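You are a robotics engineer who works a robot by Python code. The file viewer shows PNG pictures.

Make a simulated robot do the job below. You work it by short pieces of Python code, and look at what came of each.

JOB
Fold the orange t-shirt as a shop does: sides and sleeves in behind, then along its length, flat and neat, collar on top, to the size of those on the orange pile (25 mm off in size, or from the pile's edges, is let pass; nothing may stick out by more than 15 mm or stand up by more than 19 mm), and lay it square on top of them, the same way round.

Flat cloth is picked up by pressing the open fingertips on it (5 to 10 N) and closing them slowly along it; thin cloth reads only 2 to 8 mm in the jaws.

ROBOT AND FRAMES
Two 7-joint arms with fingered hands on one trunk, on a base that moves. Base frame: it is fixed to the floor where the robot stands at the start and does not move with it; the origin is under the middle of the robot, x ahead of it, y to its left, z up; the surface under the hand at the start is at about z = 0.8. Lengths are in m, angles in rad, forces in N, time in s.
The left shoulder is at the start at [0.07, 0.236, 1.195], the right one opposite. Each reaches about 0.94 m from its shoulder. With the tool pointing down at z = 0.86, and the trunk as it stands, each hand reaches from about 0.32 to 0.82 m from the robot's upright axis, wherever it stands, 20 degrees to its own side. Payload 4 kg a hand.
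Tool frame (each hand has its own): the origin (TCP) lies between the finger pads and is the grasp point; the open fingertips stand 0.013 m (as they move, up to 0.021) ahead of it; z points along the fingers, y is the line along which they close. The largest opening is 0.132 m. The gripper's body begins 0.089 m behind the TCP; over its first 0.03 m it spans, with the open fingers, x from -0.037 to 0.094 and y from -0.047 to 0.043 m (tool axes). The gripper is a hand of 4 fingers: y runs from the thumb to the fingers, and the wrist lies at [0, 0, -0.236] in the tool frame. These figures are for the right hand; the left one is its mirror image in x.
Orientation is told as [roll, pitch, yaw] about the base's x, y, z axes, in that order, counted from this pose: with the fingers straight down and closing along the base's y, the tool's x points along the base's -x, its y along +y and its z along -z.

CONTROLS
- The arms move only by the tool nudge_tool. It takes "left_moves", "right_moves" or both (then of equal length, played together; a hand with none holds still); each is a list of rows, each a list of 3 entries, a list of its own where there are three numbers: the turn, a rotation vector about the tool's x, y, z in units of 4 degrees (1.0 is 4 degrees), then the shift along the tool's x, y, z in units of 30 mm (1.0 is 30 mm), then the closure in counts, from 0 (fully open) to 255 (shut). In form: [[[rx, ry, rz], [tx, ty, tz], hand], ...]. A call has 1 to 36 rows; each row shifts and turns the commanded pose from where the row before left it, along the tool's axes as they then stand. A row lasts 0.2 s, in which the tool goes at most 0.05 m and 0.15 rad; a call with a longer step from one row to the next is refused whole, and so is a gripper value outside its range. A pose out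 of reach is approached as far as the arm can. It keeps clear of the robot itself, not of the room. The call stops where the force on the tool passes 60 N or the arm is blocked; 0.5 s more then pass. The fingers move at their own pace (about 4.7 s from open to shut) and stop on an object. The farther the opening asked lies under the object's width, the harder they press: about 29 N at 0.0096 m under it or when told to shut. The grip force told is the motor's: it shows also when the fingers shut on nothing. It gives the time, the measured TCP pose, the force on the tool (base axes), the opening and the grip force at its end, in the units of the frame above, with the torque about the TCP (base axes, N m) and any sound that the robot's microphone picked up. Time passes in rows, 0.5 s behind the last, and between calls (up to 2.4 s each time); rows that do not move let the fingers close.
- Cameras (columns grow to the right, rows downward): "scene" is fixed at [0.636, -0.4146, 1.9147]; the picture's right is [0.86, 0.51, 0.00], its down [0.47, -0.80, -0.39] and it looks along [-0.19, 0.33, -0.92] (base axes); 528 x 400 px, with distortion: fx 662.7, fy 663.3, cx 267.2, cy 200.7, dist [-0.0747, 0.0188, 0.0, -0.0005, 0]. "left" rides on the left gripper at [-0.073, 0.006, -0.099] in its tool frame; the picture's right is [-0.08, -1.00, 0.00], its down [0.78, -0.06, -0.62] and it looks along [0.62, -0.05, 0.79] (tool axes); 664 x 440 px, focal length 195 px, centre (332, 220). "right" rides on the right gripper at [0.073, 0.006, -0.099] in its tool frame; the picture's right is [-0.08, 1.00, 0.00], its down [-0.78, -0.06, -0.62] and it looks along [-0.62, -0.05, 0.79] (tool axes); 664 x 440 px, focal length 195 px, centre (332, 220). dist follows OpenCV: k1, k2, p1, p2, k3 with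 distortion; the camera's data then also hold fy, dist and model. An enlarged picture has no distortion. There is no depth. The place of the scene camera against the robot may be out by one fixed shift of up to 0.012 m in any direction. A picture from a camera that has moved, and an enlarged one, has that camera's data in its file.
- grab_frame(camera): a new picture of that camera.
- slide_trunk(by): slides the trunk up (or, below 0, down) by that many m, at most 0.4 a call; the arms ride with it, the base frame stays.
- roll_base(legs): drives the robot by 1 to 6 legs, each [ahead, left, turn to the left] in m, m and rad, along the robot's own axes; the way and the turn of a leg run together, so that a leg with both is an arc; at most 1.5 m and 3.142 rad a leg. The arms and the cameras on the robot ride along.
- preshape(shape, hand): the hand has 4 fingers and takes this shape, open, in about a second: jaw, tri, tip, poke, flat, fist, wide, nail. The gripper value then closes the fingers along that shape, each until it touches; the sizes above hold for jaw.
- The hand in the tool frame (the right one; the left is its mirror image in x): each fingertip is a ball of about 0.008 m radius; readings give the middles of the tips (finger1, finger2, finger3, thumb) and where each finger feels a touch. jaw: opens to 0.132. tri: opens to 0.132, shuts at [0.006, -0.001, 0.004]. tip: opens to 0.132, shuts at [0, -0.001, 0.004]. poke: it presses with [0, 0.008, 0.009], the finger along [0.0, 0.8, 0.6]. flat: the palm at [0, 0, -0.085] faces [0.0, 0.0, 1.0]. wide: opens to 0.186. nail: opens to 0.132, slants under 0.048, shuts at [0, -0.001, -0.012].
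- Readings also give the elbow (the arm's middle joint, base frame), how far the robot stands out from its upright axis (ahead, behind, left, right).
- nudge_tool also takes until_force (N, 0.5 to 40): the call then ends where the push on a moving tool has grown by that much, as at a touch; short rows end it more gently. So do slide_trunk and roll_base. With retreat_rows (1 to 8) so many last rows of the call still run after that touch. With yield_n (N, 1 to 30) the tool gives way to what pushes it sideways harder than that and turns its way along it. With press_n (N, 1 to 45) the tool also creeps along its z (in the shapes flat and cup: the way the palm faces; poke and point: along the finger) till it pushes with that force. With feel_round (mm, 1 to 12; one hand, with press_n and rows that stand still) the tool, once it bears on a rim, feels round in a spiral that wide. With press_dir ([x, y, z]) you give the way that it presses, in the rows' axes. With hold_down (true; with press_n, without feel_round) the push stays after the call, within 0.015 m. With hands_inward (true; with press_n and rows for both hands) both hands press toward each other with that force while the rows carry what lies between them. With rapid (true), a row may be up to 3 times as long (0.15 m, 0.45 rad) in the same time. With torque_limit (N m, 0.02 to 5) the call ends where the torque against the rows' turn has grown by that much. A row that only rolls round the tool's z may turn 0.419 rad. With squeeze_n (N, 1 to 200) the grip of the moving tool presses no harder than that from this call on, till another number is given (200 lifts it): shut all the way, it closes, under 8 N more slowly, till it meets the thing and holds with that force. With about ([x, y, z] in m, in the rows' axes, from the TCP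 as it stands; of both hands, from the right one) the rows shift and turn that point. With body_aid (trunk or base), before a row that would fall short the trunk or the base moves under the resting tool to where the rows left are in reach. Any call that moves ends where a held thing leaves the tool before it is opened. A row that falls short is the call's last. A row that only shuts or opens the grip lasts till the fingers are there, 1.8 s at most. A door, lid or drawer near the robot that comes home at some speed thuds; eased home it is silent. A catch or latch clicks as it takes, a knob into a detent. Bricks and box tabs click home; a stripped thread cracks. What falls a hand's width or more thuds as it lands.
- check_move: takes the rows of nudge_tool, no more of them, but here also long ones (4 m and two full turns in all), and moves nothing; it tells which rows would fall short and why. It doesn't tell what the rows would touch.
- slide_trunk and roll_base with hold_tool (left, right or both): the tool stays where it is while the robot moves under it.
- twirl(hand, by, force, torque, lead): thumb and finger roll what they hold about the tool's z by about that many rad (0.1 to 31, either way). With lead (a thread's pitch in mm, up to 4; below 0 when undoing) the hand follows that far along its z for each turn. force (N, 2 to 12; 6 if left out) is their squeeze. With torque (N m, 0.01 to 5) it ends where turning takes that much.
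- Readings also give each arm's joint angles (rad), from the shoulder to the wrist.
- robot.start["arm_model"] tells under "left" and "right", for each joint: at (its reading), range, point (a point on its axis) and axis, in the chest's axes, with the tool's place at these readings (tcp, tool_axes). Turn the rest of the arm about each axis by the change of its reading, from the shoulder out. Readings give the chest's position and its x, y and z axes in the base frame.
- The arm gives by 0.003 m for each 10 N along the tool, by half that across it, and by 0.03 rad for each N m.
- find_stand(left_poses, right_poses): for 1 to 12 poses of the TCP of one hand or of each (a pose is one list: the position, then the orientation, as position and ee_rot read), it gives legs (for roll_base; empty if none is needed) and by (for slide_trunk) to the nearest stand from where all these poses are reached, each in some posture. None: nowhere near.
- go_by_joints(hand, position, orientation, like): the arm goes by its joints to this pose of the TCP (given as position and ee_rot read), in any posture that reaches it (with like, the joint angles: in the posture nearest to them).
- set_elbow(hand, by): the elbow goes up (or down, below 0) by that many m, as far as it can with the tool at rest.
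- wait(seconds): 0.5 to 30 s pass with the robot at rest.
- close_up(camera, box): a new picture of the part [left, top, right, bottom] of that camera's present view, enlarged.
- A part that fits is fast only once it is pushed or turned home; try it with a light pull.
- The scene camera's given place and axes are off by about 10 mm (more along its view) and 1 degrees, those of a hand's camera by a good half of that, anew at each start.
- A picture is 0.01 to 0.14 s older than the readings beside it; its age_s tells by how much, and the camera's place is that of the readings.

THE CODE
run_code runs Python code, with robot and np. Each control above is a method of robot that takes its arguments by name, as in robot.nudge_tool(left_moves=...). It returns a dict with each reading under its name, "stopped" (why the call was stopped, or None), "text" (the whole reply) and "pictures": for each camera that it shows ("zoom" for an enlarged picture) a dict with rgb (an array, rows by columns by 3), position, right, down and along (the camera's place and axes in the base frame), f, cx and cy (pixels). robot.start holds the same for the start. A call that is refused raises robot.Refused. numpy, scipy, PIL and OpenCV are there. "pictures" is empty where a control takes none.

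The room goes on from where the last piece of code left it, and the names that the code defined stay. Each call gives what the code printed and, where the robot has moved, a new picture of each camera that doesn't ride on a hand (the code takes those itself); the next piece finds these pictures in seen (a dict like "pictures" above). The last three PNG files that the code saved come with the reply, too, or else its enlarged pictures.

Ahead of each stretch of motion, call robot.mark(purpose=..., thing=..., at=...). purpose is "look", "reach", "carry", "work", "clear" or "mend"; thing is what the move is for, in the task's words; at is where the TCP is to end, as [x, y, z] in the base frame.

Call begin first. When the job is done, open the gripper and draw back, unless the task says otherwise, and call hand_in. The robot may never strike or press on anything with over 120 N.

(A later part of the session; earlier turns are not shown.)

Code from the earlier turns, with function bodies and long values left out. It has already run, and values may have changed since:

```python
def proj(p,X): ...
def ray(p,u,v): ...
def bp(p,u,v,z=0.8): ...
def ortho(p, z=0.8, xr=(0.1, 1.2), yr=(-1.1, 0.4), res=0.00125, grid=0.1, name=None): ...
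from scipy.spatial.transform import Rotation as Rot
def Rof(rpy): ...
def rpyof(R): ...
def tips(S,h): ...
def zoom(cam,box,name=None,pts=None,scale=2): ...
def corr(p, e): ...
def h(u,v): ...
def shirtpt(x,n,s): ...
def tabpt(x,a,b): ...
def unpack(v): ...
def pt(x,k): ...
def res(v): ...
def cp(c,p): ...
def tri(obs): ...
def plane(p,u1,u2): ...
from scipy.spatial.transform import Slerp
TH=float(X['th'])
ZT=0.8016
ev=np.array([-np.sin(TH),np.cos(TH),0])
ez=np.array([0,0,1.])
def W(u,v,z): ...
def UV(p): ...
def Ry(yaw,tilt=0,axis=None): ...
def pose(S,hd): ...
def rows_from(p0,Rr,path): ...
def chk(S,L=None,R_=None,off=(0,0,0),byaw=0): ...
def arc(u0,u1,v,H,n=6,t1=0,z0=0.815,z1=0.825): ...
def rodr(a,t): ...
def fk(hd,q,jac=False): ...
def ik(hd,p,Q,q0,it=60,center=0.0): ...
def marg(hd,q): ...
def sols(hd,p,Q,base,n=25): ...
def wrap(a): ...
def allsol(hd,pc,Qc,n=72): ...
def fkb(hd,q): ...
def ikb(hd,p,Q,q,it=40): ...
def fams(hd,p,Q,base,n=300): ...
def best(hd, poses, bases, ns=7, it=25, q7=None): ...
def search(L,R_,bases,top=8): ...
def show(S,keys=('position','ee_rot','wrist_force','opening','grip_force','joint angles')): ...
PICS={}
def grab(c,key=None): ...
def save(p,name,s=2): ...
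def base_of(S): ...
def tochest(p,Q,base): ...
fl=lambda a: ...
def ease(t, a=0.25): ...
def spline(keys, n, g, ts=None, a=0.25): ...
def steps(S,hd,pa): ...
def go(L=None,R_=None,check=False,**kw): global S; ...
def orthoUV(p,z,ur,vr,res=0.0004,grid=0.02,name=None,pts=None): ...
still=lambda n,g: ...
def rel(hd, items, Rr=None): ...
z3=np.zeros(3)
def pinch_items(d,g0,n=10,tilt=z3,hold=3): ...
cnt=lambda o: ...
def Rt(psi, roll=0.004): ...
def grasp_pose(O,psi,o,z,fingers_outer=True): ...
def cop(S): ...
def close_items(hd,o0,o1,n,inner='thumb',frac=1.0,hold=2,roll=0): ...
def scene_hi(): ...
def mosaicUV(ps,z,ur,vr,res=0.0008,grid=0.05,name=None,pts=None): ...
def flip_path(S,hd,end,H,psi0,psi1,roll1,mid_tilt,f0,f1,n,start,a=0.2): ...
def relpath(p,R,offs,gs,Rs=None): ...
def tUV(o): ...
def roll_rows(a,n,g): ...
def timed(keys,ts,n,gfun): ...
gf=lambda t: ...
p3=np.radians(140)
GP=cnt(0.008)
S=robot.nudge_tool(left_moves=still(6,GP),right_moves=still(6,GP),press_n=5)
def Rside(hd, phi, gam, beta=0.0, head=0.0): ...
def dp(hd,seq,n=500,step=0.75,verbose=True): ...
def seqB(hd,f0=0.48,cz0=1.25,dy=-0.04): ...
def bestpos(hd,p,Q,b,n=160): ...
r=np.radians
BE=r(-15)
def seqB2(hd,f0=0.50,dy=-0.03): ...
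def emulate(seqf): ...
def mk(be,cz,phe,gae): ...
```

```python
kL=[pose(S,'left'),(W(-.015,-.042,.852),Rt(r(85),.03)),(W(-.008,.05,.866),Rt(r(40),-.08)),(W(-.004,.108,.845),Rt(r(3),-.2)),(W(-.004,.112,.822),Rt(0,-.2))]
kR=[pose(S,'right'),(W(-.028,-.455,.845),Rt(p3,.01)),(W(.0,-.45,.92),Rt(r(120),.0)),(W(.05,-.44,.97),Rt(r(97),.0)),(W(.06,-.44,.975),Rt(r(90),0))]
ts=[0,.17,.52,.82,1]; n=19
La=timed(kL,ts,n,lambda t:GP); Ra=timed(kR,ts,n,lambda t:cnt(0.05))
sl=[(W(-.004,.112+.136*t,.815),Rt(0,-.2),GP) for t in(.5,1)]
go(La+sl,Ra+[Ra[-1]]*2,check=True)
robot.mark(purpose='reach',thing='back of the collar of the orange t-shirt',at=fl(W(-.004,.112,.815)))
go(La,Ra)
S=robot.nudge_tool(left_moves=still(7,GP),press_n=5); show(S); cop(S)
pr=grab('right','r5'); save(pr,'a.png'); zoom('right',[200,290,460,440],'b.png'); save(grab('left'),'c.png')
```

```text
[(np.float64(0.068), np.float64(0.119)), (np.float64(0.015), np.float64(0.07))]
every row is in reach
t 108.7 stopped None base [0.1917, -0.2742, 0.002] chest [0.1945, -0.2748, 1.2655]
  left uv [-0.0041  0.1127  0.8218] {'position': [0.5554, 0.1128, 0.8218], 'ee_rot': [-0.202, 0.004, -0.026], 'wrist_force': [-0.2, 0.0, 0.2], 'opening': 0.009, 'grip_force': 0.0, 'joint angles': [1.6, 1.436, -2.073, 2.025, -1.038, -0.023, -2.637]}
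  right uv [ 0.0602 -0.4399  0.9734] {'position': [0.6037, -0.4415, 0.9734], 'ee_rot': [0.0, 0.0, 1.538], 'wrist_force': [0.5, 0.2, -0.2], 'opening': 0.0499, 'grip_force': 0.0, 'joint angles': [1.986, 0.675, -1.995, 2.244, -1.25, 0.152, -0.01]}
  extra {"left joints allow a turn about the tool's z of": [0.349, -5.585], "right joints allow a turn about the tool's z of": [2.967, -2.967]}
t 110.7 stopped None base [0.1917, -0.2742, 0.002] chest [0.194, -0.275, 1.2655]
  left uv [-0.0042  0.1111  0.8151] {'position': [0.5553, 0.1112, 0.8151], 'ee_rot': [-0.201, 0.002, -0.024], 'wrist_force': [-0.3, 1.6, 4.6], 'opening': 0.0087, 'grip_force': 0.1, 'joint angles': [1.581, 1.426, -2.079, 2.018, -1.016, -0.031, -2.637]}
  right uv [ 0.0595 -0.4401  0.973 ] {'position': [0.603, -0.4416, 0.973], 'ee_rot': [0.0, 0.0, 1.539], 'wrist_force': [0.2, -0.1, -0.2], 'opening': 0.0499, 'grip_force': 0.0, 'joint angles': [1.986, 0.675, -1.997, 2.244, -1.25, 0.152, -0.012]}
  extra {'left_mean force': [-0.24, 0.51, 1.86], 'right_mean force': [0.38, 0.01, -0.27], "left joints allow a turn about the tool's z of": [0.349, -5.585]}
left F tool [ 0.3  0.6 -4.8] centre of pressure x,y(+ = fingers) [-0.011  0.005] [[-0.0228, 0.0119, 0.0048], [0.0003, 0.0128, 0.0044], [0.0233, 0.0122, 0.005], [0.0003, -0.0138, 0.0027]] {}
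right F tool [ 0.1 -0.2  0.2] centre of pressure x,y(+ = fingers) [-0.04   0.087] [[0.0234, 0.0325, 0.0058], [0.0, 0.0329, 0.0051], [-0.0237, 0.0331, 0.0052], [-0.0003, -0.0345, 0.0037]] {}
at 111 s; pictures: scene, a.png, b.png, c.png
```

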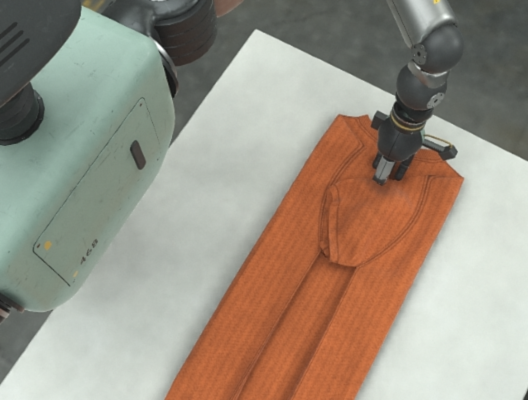

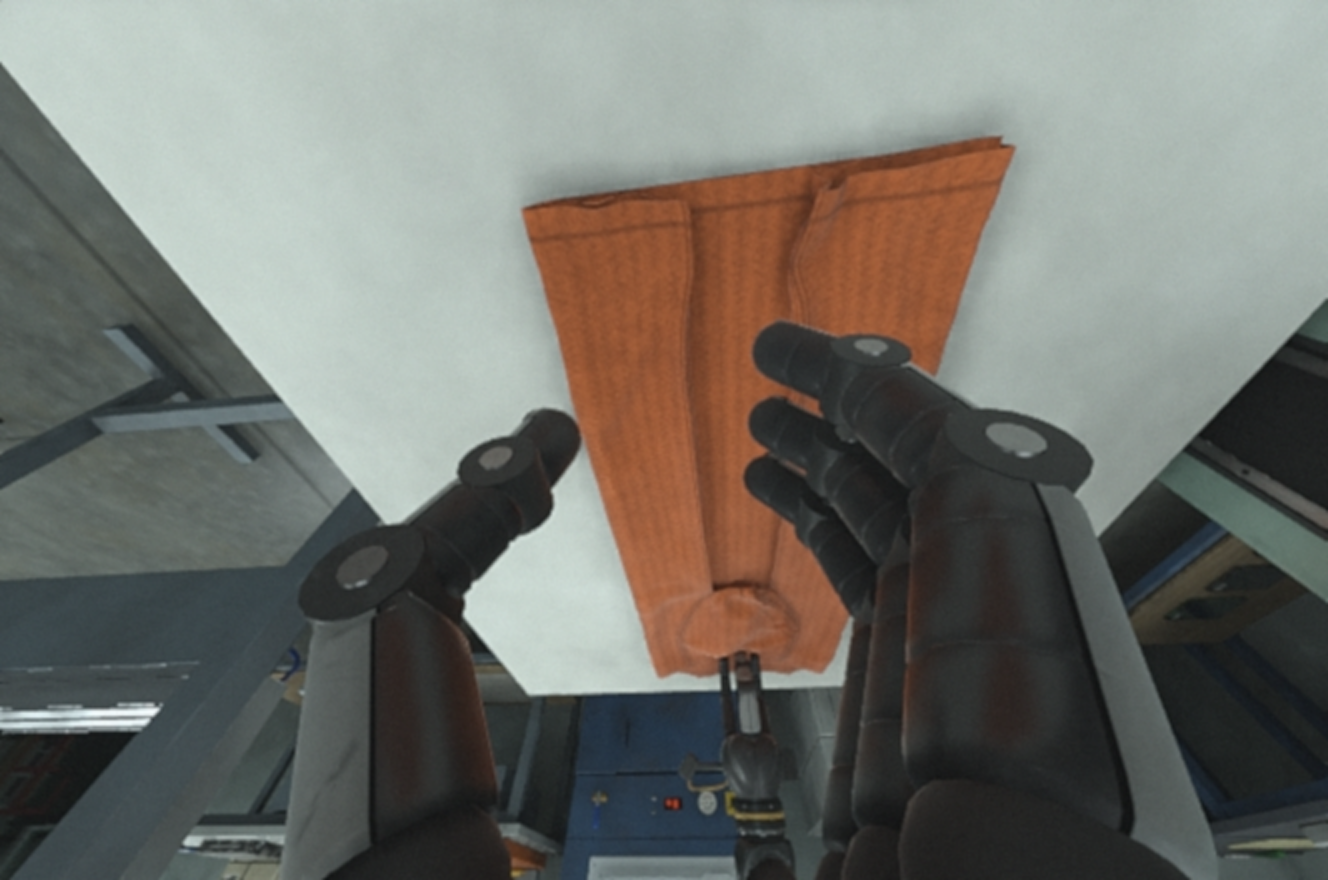

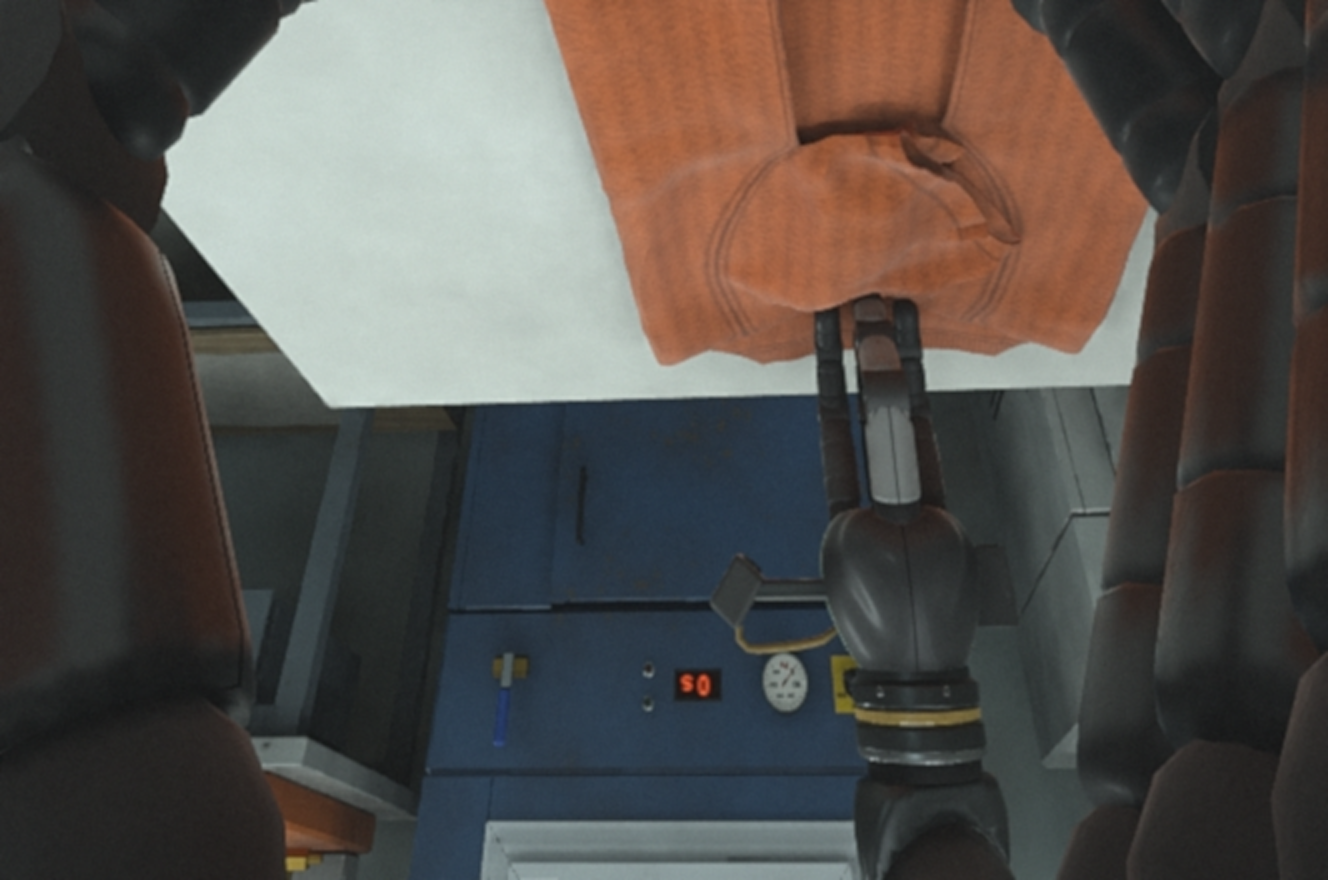

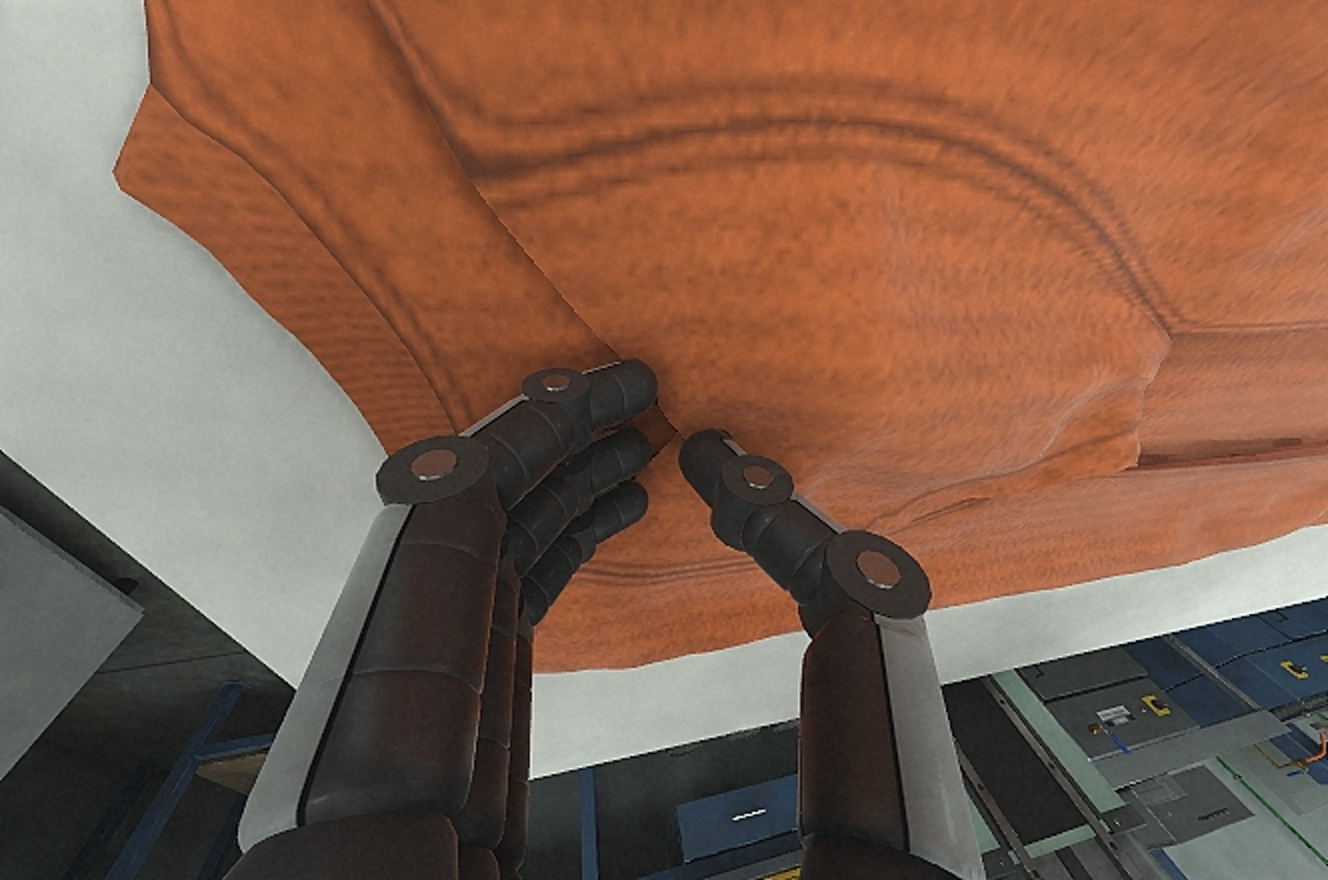

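```python
r1=cp('right',PICS['r1'][1]); r5=cp('right',PICS['r5'][1])
print('display',tri([(r1,h(602,851)),(r5,h(672,804))])); print('gauge',tri([(r1,h(638,851)),(r5,h(707,803))]))
for u in[(0,478),(110,335),(250,455),(355,492),(285,570)]: print(u,np.round(bp(r5,*h(*u),z=0.03),2))
ortho(r5,z=0.02,xr=(-1.0,2.6),yr=(-1.0,2.6),res=0.004,grid=0.5,name='a.png')
orthoUV(r5,ZT+.005,(-.2,.2),(-.54,.1),res=0.0006,name='b.png');
```

```text
display (array([0.8015, 1.6486, 0.7805]), [array([-0.2, -0.8]), array([0.3, 0.7])])
gauge (array([0.6571, 1.634 , 0.7823]), [array([-0.3, -0.9]), array([0.4, 0.8])])
(0, 478) [3.17 0.24 0.03]
(110, 335) [ 2.19 -0.22  0.03]
(250, 455) [2.15 0.24 0.03]
(355, 492) [1.9  0.46 0.03]
(285, 570) [2.55 0.92 0.03]
at 111 s; pictures: a.png, b.png
```

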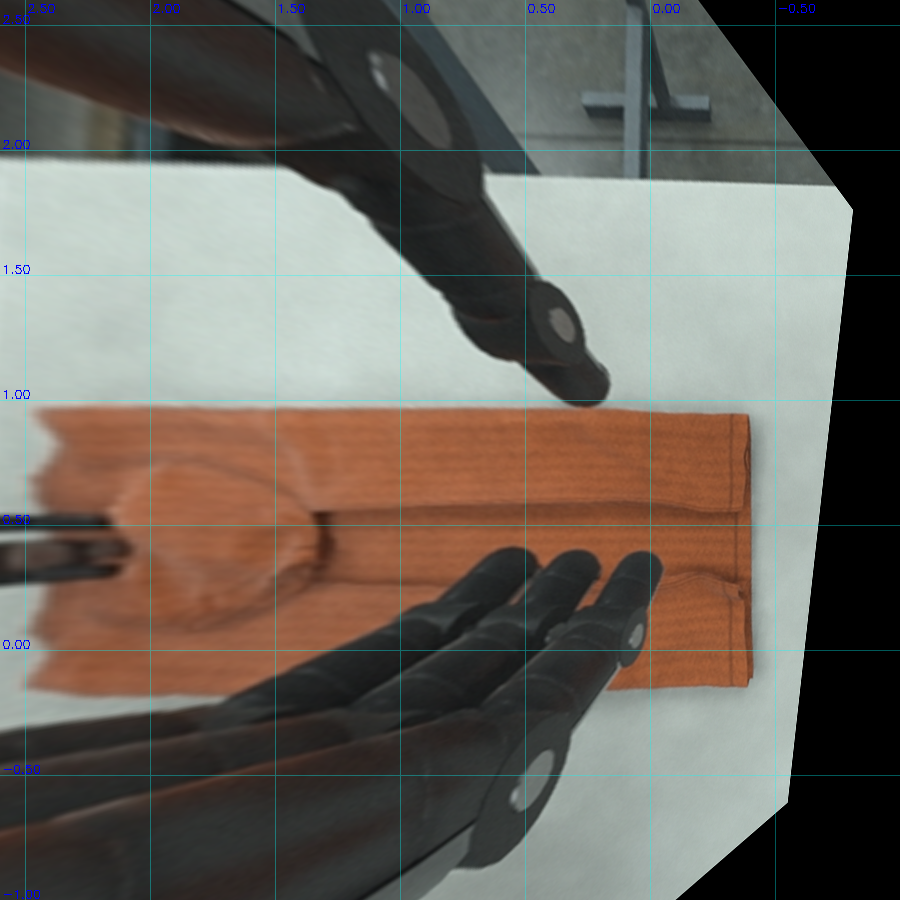

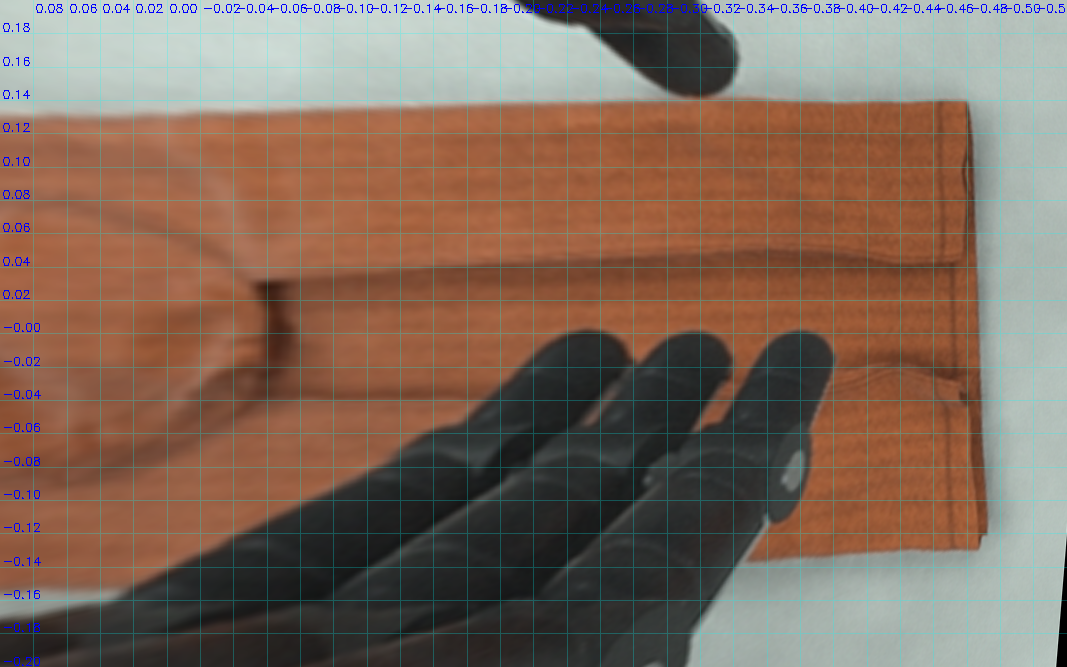

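```python
n=14; e=np.diff(np.r_[0,ease(np.arange(1,n+1)/n,0.25)])
robot.mark(purpose='work',thing='slide the shoulders of the orange t-shirt over the table end',at=fl(W(-.004,.245,.815)))
S=robot.nudge_tool(left_moves=rel('left',[(z3,ev*0.134*d,GP) for d in e]),press_n=5); show(S); cop(S)
_=mosaicUV([grab('scene')]+scene_hi(),ZT+.005,(-.25,.25),(-.42,.42),name='a.png')
save(grab('left'),'c.png'); save(grab('right'),'b.png')
```

```text
t 114.1 stopped None base [0.1917, -0.2742, 0.002] chest [0.1935, -0.2765, 1.2658]
  left uv [-0.0019  0.2412  0.8152] {'position': [0.5613, 0.2412, 0.8152], 'ee_rot': [-0.201, 0.0, -0.028], 'wrist_force': [-0.1, -4.3, 12.6], 'opening': 0.0084, 'grip_force': 0.0, 'joint angles': [1.559, 1.515, -2.021, 1.677, -1.084, 0.152, -3.019]}
  right uv [ 0.0594 -0.4412  0.973 ] {'position': [0.6029, -0.4427, 0.973], 'ee_rot': [0.0, -0.002, 1.539], 'wrist_force': [0.3, 0.0, -0.2], 'opening': 0.0499, 'grip_force': 0.1, 'joint angles': [1.986, 0.675, -1.997, 2.243, -1.25, 0.152, -0.014]}
  extra {"left joints allow a turn about the tool's z of": [0.0, -5.934]}
left F tool [ -0.   -6.7 -11.5] centre of pressure x,y(+ = fingers) [-0.003  0.014] [[-0.0229, 0.013, 0.0055], [0.0002, 0.0124, 0.0064], [0.0231, 0.0125, 0.005], [0.0006, -0.0133, 0.0031]] {}
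right F tool [-0.  -0.3  0.2] centre of pressure x,y(+ = fingers) [-0.016  0.128] [[0.0234, 0.0325, 0.0058], [0.0, 0.0329, 0.0051], [-0.0237, 0.0331, 0.0052], [-0.0003, -0.0345, 0.0037]] {}
at 114 s; pictures: scene, a.png, c.png, b.png
```

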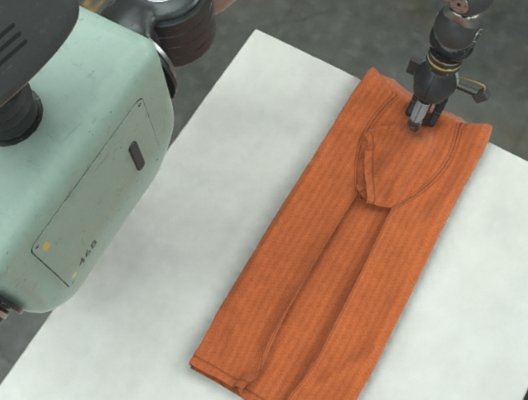

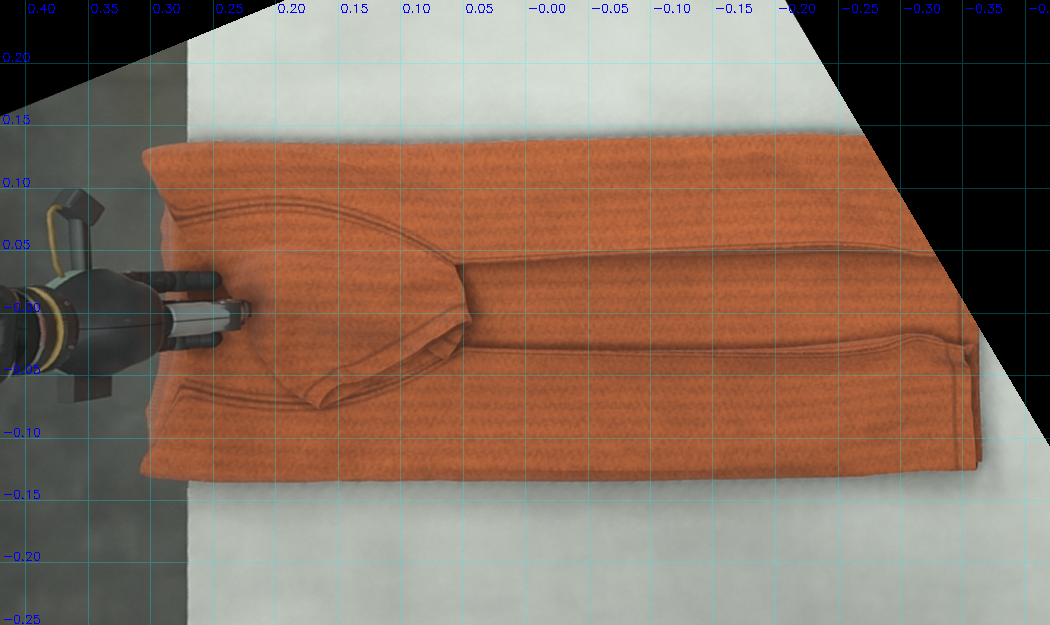

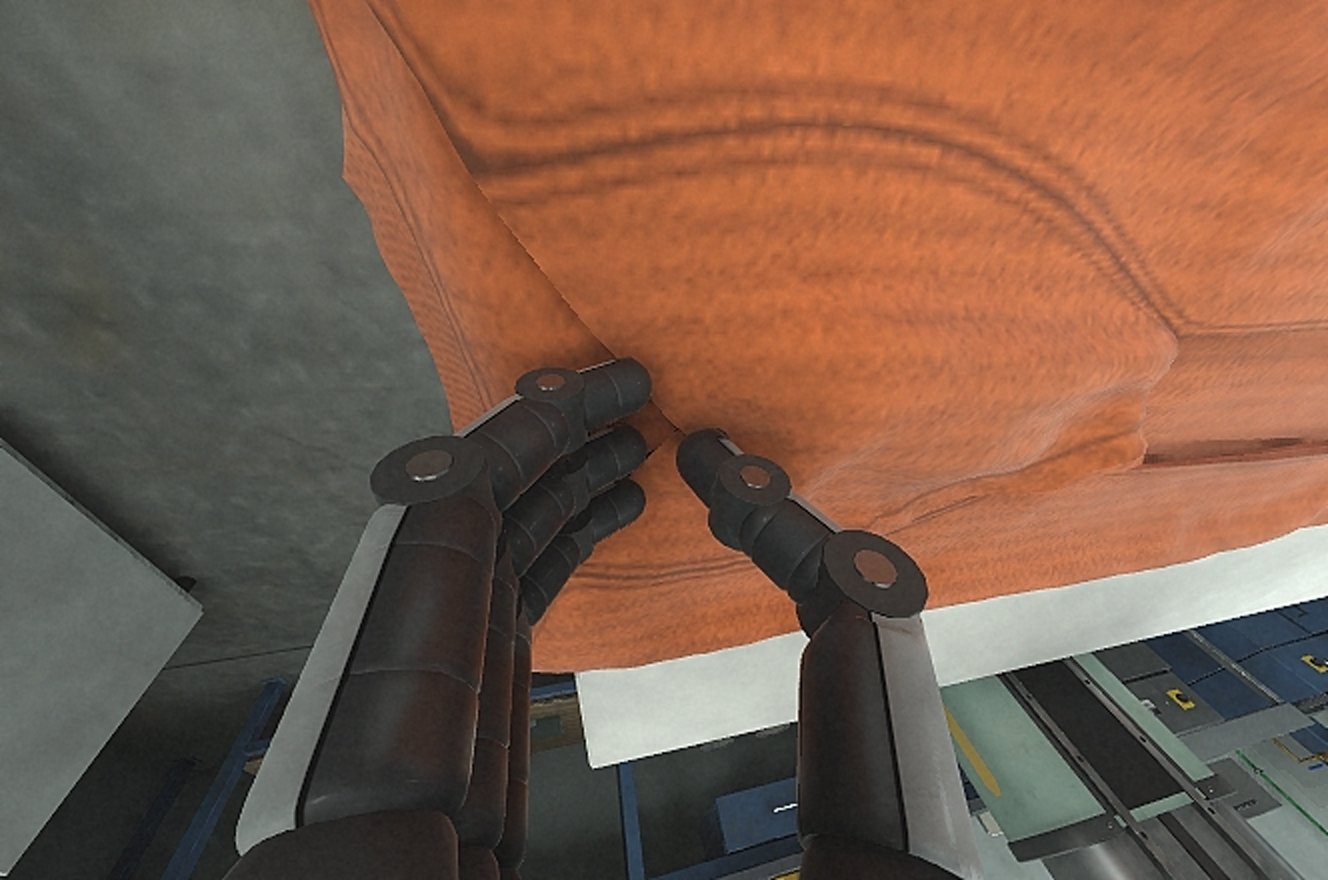

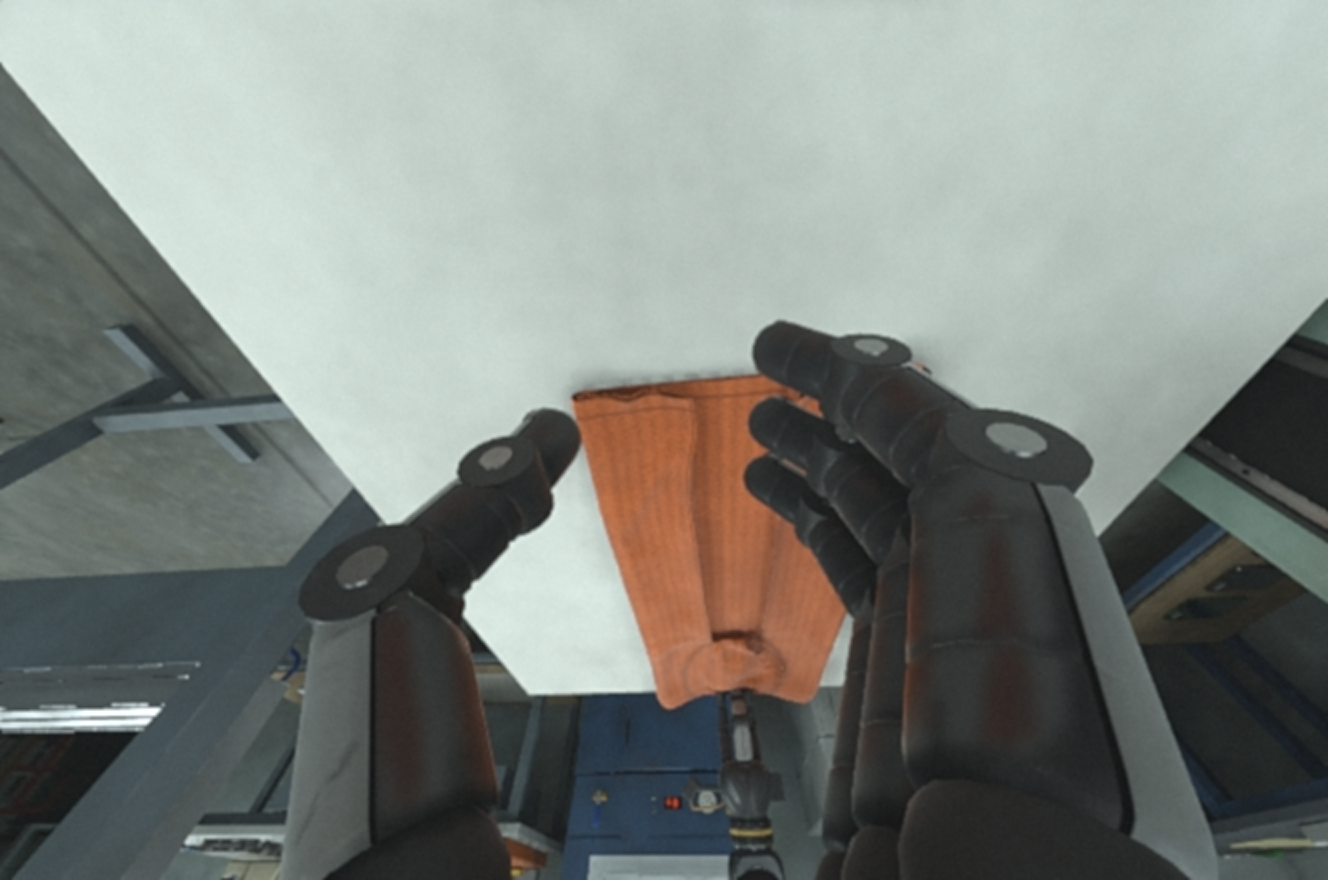

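```python
bx,by,bh=S['robot x, y, heading']
def rel2w(f,l,z,S_=None):
    bx,by,bh=(S_ or S)['robot x, y, heading']; return np.array([bx+f*np.cos(bh)-l*np.sin(bh),by+f*np.sin(bh)+l*np.cos(bh),z])
BE=r(-3); GO=cnt(0.045)
pL0,RL0=pose(S,'left'); RLe=Rside('left',0,r(42),BE,bh); RRe=Rside('right',0,r(42),BE,bh)
La=timed([(pL0,RL0),(pL0+ez*.035,RL0),(rel2w(.42,.42,.93),Slerp([0,1],Rot.from_matrix([RL0,RLe]))(.4).as_matrix()),(rel2w(.49,.21,.94),RLe)],[0,.15,.55,1],24,lambda t:GP if t<.15 else GO)
Ra=spline([pose(S,'right'),(rel2w(.49,-.21,.94),RRe)],24,GO)
print(np.round(RL0,2),np.round(RLe,2),np.linalg.norm(Rot.from_matrix(RL0.T@RLe).as_rotvec()),np.linalg.norm(Rot.from_matrix(pose(S,'right')[1].T@RRe).as_rotvec()))
go(La,Ra,check=True)
```

```text
[[-1.    0.03 -0.01]
 [ 0.03  0.98 -0.2 ]
 [-0.   -0.2  -0.98]] [[ 1.    0.   -0.05]
 [-0.04 -0.67 -0.74]
 [-0.04  0.74 -0.67]] 3.131945053574587 1.6886457512819422
[(np.float64(0.025), np.float64(0.174)), (np.float64(0.005), np.float64(0.094))]
left hand would fall short: row 4, 5, 6, 7, 8, 9, 10, 11, 12, 13, 14, 15, 16, 17, 18, 19, 20, 21, 22, 23, 24 (row 4: joint 3, 7 at its end (1 is at the shoulder); short by 0.009 m and 0.052 rad; another posture of the arm reaches the last pose; with body_aid the robot looks for a place from which the rows are in reach)
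at 114 s; pictures: scene
```

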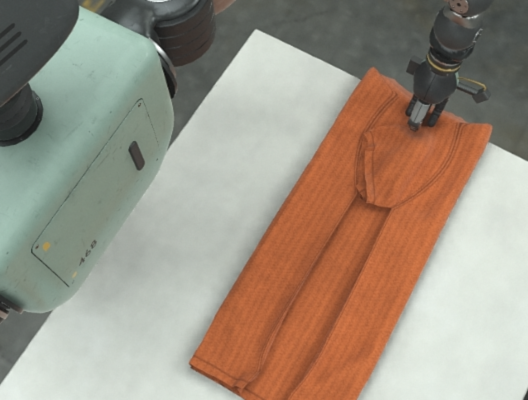

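```python
Rm=Slerp([0,1],Rot.from_matrix([Rt(r(90),0),RLe]))
La=timed([(pL0,RL0),(pL0+ez*.03,Rt(r(6),-.18)),(rel2w(.44,.40,.92),Rt(r(90),0)),(rel2w(.49,.21,.94),RLe)],[0,.08,.5,1],28,lambda t:GP if t<.1 else GO)
Ra=spline([pose(S,'right'),(rel2w(.49,-.21,.94),RRe)],28,GO)
go(La,Ra,check=True)
robot.mark(purpose='reach',thing='shoulders of the orange t-shirt',at=fl(W(.21,.30,.94)))
t=robot.check_move(left_moves=rows_from(*pose(S,'left'),La),right_moves=rows_from(*pose(S,'right'),Ra))['text']
if 'every row' in t and steps(S,'left',La)[1]<.15: go(La,Ra); print(S['stands out'])
```

```text
[(np.float64(0.016), np.float64(0.125)), (np.float64(0.005), np.float64(0.08))]
every row is in reach
t 120.9 stopped None base [0.1917, -0.2742, 0.002] chest [0.1951, -0.2761, 1.265]
  left uv [ 0.1249 -0.0569  0.934 ] {'position': [0.6794, -0.0605, 0.934], 'ee_rot': [0.836, -0.038, 3.101], 'wrist_force': [-0.2, 0.1, -0.2], 'opening': 0.0438, 'grip_force': 0.1, 'joint angles': [1.403, 1.164, -1.674, 1.749, -0.88, 0.613, 0.668]}
  right uv [ 0.14   -0.4783  0.9413] {'position': [0.6824, -0.4821, 0.9413], 'ee_rot': [0.838, 0.035, 0.04], 'wrist_force': [1.1, 0.5, 0.3], 'opening': 0.0461, 'grip_force': 0.0, 'joint angles': [1.557, 1.155, -1.862, 1.778, -0.775, 0.628, 0.74]}
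  extra {"left joints allow a turn about the tool's z of": [3.84, -2.443], "right joints allow a turn about the tool's z of": [2.269, -3.84]}
[0.56, 0.29, 0.61, 0.62]
at 121 s; pictures: scene
```

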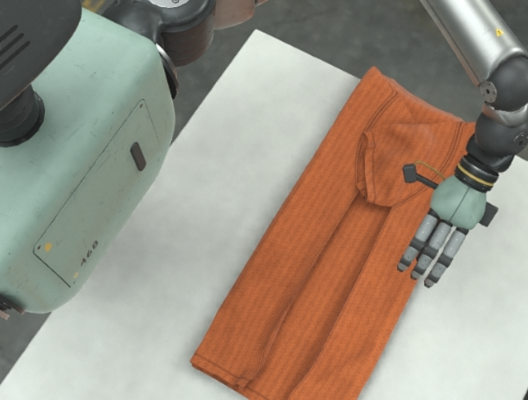

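```python
HD=-np.pi/2+TH
S=robot.roll_base(legs=[[-0.39,0.08,0],[0,0.50,0],[-0.089,0.70,float(HD-0.002)]]); show(S); print(S['stands out'])
save(grab('left'),'a.png'); save(grab('right'),'b.png')
```

```text
t 130.4 stopped None base [0.1942, 0.7796, -1.63] chest [0.1875, 0.7759, 1.2649]
  left uv [-0.19    0.2743  0.9346] {'position': [0.3742, 0.2797, 0.9346], 'ee_rot': [0.838, -0.037, 1.472], 'wrist_force': [0.1, 0.2, -0.2], 'opening': 0.0438, 'grip_force': 0.0, 'joint angles': [1.403, 1.166, -1.672, 1.751, -0.878, 0.611, 0.668]}
  right uv [-0.6118  0.2845  0.9412] {'position': [-0.0471, 0.3021, 0.9412], 'ee_rot': [0.838, 0.035, -1.59], 'wrist_force': [0.2, -1.0, 0.0], 'opening': 0.0461, 'grip_force': 0.0, 'joint angles': [1.557, 1.155, -1.862, 1.78, -0.773, 0.628, 0.74]}
  extra {'cut short': 'leg 3'}
[0.56, 0.29, 0.62, 0.62]
at 130 s; pictures: scene, a.png, b.png
```

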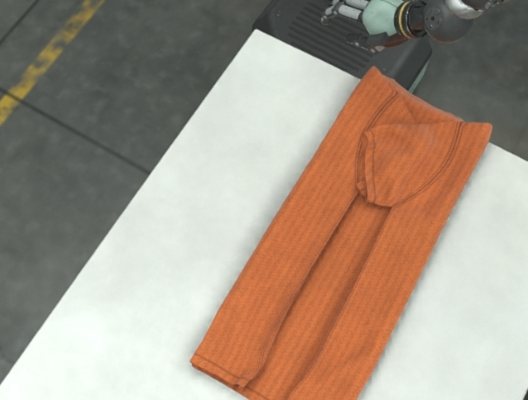

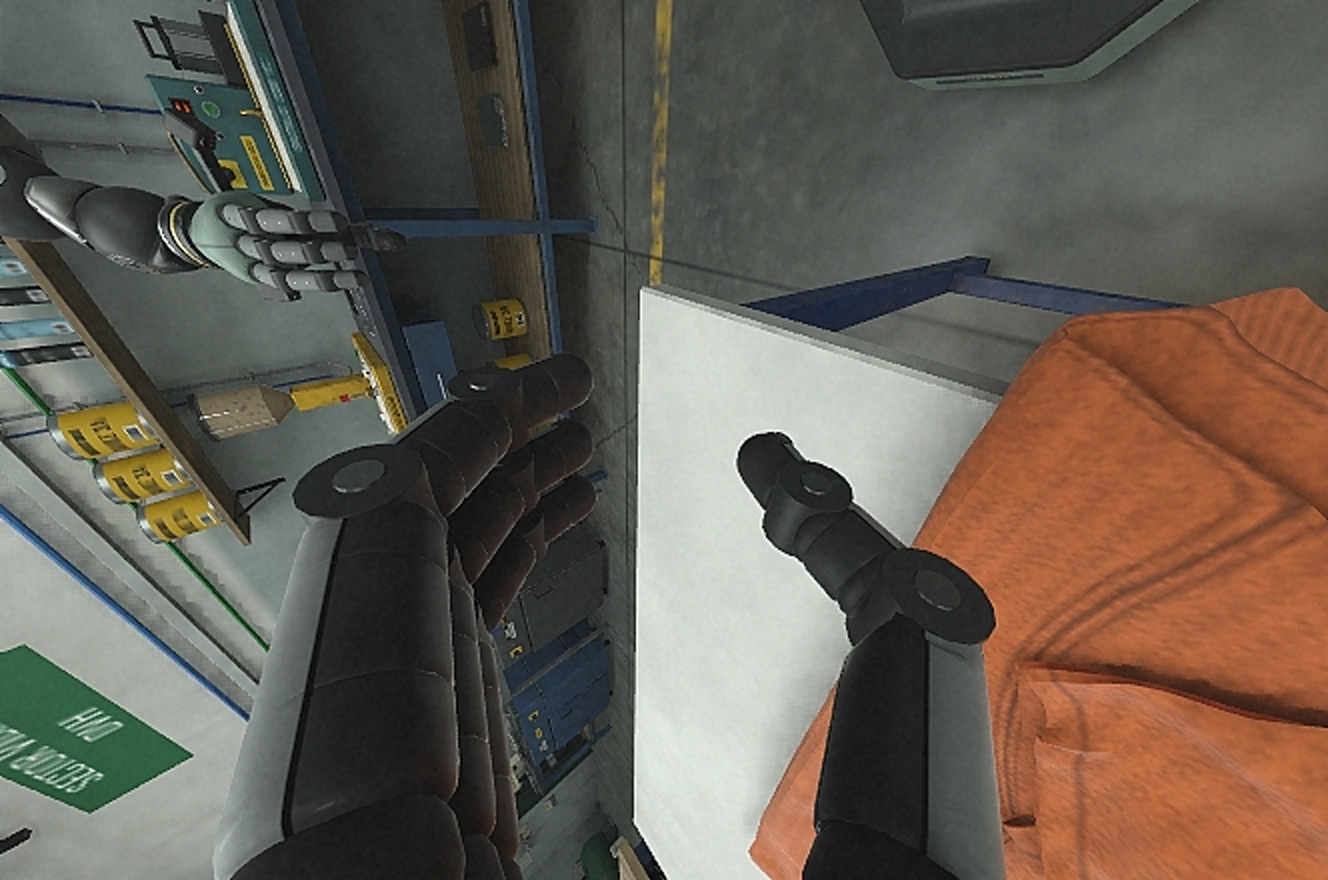

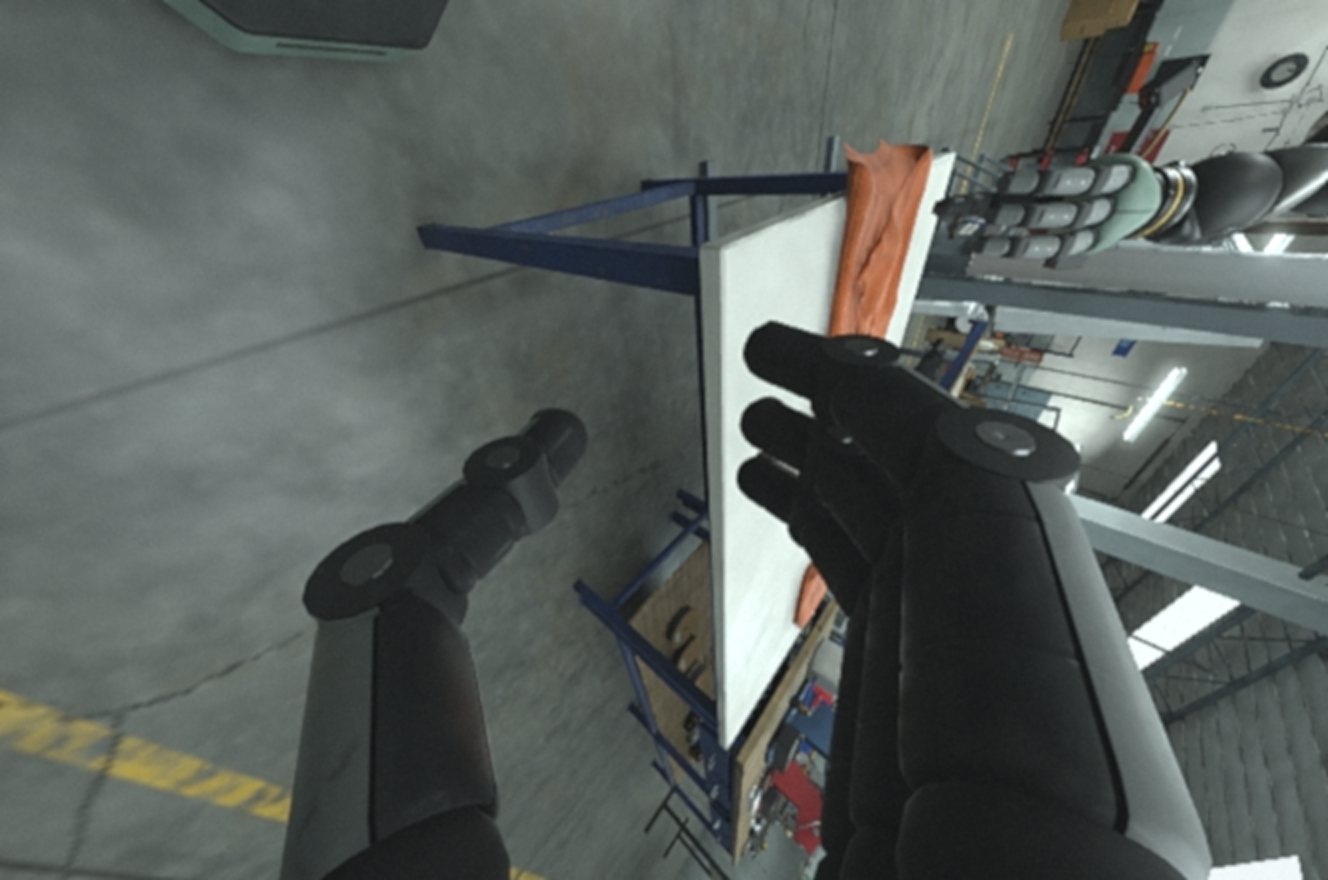

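```python
import inspect
show(S)
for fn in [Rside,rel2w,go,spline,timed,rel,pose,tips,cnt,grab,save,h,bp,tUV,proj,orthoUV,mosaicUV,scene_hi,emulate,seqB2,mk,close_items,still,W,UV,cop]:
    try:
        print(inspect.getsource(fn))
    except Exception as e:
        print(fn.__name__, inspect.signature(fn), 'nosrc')
print(S['text'])
```

```text
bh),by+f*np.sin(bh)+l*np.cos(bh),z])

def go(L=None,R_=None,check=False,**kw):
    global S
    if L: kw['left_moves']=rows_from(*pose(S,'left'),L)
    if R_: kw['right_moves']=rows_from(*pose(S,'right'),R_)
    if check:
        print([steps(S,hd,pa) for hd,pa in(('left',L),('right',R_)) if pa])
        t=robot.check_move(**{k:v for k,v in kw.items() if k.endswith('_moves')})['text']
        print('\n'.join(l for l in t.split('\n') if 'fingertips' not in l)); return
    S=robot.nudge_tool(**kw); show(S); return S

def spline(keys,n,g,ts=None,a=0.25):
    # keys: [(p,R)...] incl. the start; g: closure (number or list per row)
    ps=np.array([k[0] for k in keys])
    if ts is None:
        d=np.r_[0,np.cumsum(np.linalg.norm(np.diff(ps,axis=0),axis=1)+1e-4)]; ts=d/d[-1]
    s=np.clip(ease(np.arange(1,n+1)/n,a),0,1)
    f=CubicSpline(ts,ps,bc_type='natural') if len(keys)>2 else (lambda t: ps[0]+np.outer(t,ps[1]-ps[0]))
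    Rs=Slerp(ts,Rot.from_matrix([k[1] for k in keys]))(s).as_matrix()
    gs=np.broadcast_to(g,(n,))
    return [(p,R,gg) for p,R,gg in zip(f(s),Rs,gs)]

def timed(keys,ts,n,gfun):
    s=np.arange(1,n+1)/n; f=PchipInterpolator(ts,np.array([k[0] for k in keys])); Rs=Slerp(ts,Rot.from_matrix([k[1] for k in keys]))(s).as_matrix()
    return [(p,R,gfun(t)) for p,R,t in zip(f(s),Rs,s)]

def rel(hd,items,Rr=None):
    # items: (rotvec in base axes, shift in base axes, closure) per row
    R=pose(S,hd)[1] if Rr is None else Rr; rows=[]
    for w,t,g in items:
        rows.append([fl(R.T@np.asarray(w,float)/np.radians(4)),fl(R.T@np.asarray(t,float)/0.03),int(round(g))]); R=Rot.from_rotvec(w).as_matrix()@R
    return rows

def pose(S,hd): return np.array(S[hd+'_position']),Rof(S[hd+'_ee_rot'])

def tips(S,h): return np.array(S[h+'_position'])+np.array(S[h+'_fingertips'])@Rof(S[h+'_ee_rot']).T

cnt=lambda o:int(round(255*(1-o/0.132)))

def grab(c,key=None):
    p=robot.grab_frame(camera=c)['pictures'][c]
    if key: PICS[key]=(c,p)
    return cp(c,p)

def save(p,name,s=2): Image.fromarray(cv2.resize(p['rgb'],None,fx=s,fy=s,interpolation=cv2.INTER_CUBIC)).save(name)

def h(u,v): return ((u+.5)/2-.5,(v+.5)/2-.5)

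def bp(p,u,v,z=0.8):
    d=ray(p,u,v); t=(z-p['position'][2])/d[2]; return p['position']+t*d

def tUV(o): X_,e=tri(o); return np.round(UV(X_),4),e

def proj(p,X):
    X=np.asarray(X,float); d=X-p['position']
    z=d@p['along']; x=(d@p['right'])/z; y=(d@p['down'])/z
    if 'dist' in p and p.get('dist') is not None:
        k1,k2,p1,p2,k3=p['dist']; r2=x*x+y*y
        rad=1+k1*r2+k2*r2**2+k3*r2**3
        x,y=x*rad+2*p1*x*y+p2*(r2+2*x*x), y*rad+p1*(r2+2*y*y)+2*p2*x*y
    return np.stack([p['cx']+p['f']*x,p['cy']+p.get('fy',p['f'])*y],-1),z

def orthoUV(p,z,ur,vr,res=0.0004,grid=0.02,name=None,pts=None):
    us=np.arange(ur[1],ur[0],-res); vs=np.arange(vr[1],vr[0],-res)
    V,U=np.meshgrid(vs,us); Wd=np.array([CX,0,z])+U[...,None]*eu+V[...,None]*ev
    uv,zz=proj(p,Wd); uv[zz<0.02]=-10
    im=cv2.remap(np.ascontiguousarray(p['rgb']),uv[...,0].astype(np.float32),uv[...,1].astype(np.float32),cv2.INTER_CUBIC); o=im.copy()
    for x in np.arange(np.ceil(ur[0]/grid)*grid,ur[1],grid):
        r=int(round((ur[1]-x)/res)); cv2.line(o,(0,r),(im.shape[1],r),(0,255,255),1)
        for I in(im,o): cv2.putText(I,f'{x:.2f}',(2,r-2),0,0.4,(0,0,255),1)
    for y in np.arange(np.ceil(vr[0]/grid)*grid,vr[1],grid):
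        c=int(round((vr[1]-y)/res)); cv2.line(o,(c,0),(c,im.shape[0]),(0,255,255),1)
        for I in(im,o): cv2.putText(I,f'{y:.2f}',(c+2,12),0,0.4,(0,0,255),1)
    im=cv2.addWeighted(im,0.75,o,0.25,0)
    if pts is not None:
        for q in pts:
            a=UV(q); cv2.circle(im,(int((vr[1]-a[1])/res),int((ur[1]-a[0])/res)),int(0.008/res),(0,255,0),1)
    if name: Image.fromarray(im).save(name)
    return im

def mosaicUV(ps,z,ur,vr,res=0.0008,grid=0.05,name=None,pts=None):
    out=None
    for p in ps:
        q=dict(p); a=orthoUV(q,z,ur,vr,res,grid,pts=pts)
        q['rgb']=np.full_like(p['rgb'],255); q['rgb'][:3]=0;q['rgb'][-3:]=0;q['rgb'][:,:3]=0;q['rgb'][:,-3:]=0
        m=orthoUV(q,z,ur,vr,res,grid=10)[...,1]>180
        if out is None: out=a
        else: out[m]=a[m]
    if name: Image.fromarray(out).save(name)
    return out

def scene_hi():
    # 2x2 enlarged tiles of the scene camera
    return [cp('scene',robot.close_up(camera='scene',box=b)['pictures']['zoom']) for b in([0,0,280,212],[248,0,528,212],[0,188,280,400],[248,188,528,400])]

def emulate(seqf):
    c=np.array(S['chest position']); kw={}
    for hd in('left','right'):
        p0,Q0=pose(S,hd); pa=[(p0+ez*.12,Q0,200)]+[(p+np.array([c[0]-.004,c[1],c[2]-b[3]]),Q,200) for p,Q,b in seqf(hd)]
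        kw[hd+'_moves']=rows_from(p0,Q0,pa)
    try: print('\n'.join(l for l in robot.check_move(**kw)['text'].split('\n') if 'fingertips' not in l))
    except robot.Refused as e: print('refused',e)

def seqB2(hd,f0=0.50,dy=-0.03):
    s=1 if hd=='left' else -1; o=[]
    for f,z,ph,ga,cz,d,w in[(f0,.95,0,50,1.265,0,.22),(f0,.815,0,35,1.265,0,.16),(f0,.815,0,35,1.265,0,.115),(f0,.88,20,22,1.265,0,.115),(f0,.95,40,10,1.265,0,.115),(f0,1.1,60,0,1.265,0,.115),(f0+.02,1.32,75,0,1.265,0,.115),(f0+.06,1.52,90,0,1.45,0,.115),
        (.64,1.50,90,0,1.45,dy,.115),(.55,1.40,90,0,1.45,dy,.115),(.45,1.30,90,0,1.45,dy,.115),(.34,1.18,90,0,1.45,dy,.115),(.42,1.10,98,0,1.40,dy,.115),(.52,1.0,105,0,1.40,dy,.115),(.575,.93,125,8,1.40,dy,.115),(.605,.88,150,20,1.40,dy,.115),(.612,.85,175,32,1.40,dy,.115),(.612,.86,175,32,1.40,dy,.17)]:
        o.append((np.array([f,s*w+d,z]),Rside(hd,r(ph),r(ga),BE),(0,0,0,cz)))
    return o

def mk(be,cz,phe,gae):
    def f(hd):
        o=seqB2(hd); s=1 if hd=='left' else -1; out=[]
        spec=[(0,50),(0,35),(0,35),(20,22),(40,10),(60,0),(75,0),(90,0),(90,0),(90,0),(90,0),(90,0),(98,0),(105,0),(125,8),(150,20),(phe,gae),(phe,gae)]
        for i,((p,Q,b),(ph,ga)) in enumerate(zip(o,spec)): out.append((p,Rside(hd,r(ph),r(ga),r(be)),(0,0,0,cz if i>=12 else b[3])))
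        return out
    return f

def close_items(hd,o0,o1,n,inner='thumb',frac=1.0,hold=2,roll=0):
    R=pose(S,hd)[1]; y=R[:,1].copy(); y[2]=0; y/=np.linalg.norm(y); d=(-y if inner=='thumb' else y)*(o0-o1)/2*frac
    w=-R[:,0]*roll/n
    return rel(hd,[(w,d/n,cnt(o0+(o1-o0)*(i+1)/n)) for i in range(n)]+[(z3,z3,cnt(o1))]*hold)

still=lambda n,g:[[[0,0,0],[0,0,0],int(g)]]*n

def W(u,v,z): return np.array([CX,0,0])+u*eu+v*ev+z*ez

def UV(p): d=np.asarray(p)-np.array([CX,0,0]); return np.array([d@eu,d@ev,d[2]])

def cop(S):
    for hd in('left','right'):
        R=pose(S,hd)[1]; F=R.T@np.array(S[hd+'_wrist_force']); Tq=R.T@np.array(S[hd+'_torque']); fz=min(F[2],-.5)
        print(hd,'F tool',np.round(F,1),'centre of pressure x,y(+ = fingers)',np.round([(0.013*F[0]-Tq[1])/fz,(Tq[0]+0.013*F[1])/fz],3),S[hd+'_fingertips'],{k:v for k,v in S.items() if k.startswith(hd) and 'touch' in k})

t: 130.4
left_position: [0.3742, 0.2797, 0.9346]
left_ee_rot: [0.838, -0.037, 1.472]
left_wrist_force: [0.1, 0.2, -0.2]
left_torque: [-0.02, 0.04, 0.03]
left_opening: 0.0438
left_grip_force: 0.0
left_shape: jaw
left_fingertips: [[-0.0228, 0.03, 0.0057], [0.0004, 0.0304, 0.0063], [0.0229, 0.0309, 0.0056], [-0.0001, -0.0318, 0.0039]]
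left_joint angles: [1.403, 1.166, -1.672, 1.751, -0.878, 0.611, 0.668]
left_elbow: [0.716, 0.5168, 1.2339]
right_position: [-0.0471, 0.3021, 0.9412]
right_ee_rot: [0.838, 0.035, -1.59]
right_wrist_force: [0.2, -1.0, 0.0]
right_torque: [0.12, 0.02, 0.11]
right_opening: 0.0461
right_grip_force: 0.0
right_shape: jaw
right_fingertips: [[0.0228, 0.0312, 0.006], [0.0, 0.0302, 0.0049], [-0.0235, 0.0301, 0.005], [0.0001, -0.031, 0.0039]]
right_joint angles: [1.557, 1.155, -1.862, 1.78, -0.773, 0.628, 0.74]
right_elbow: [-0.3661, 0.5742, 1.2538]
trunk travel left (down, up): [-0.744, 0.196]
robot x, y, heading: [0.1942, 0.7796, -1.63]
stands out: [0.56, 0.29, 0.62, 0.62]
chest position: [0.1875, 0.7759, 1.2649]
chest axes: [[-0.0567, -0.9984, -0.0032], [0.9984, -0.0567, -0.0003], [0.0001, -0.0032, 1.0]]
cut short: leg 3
at 130 s; pictures: none, as the robot has not moved
```

```python
print(BE)
mosaicUV([grab('scene')]+scene_hi(),0.81,(-0.42,0.42),(-0.5,0.45),name='m.png')
pl=grab('left'); pr=grab('right'); save(pl,'l.png'); save(pr,'r.png')
```

```text
-0.05235987755982989
at 130 s; pictures: m.png, l.png, r.png
```

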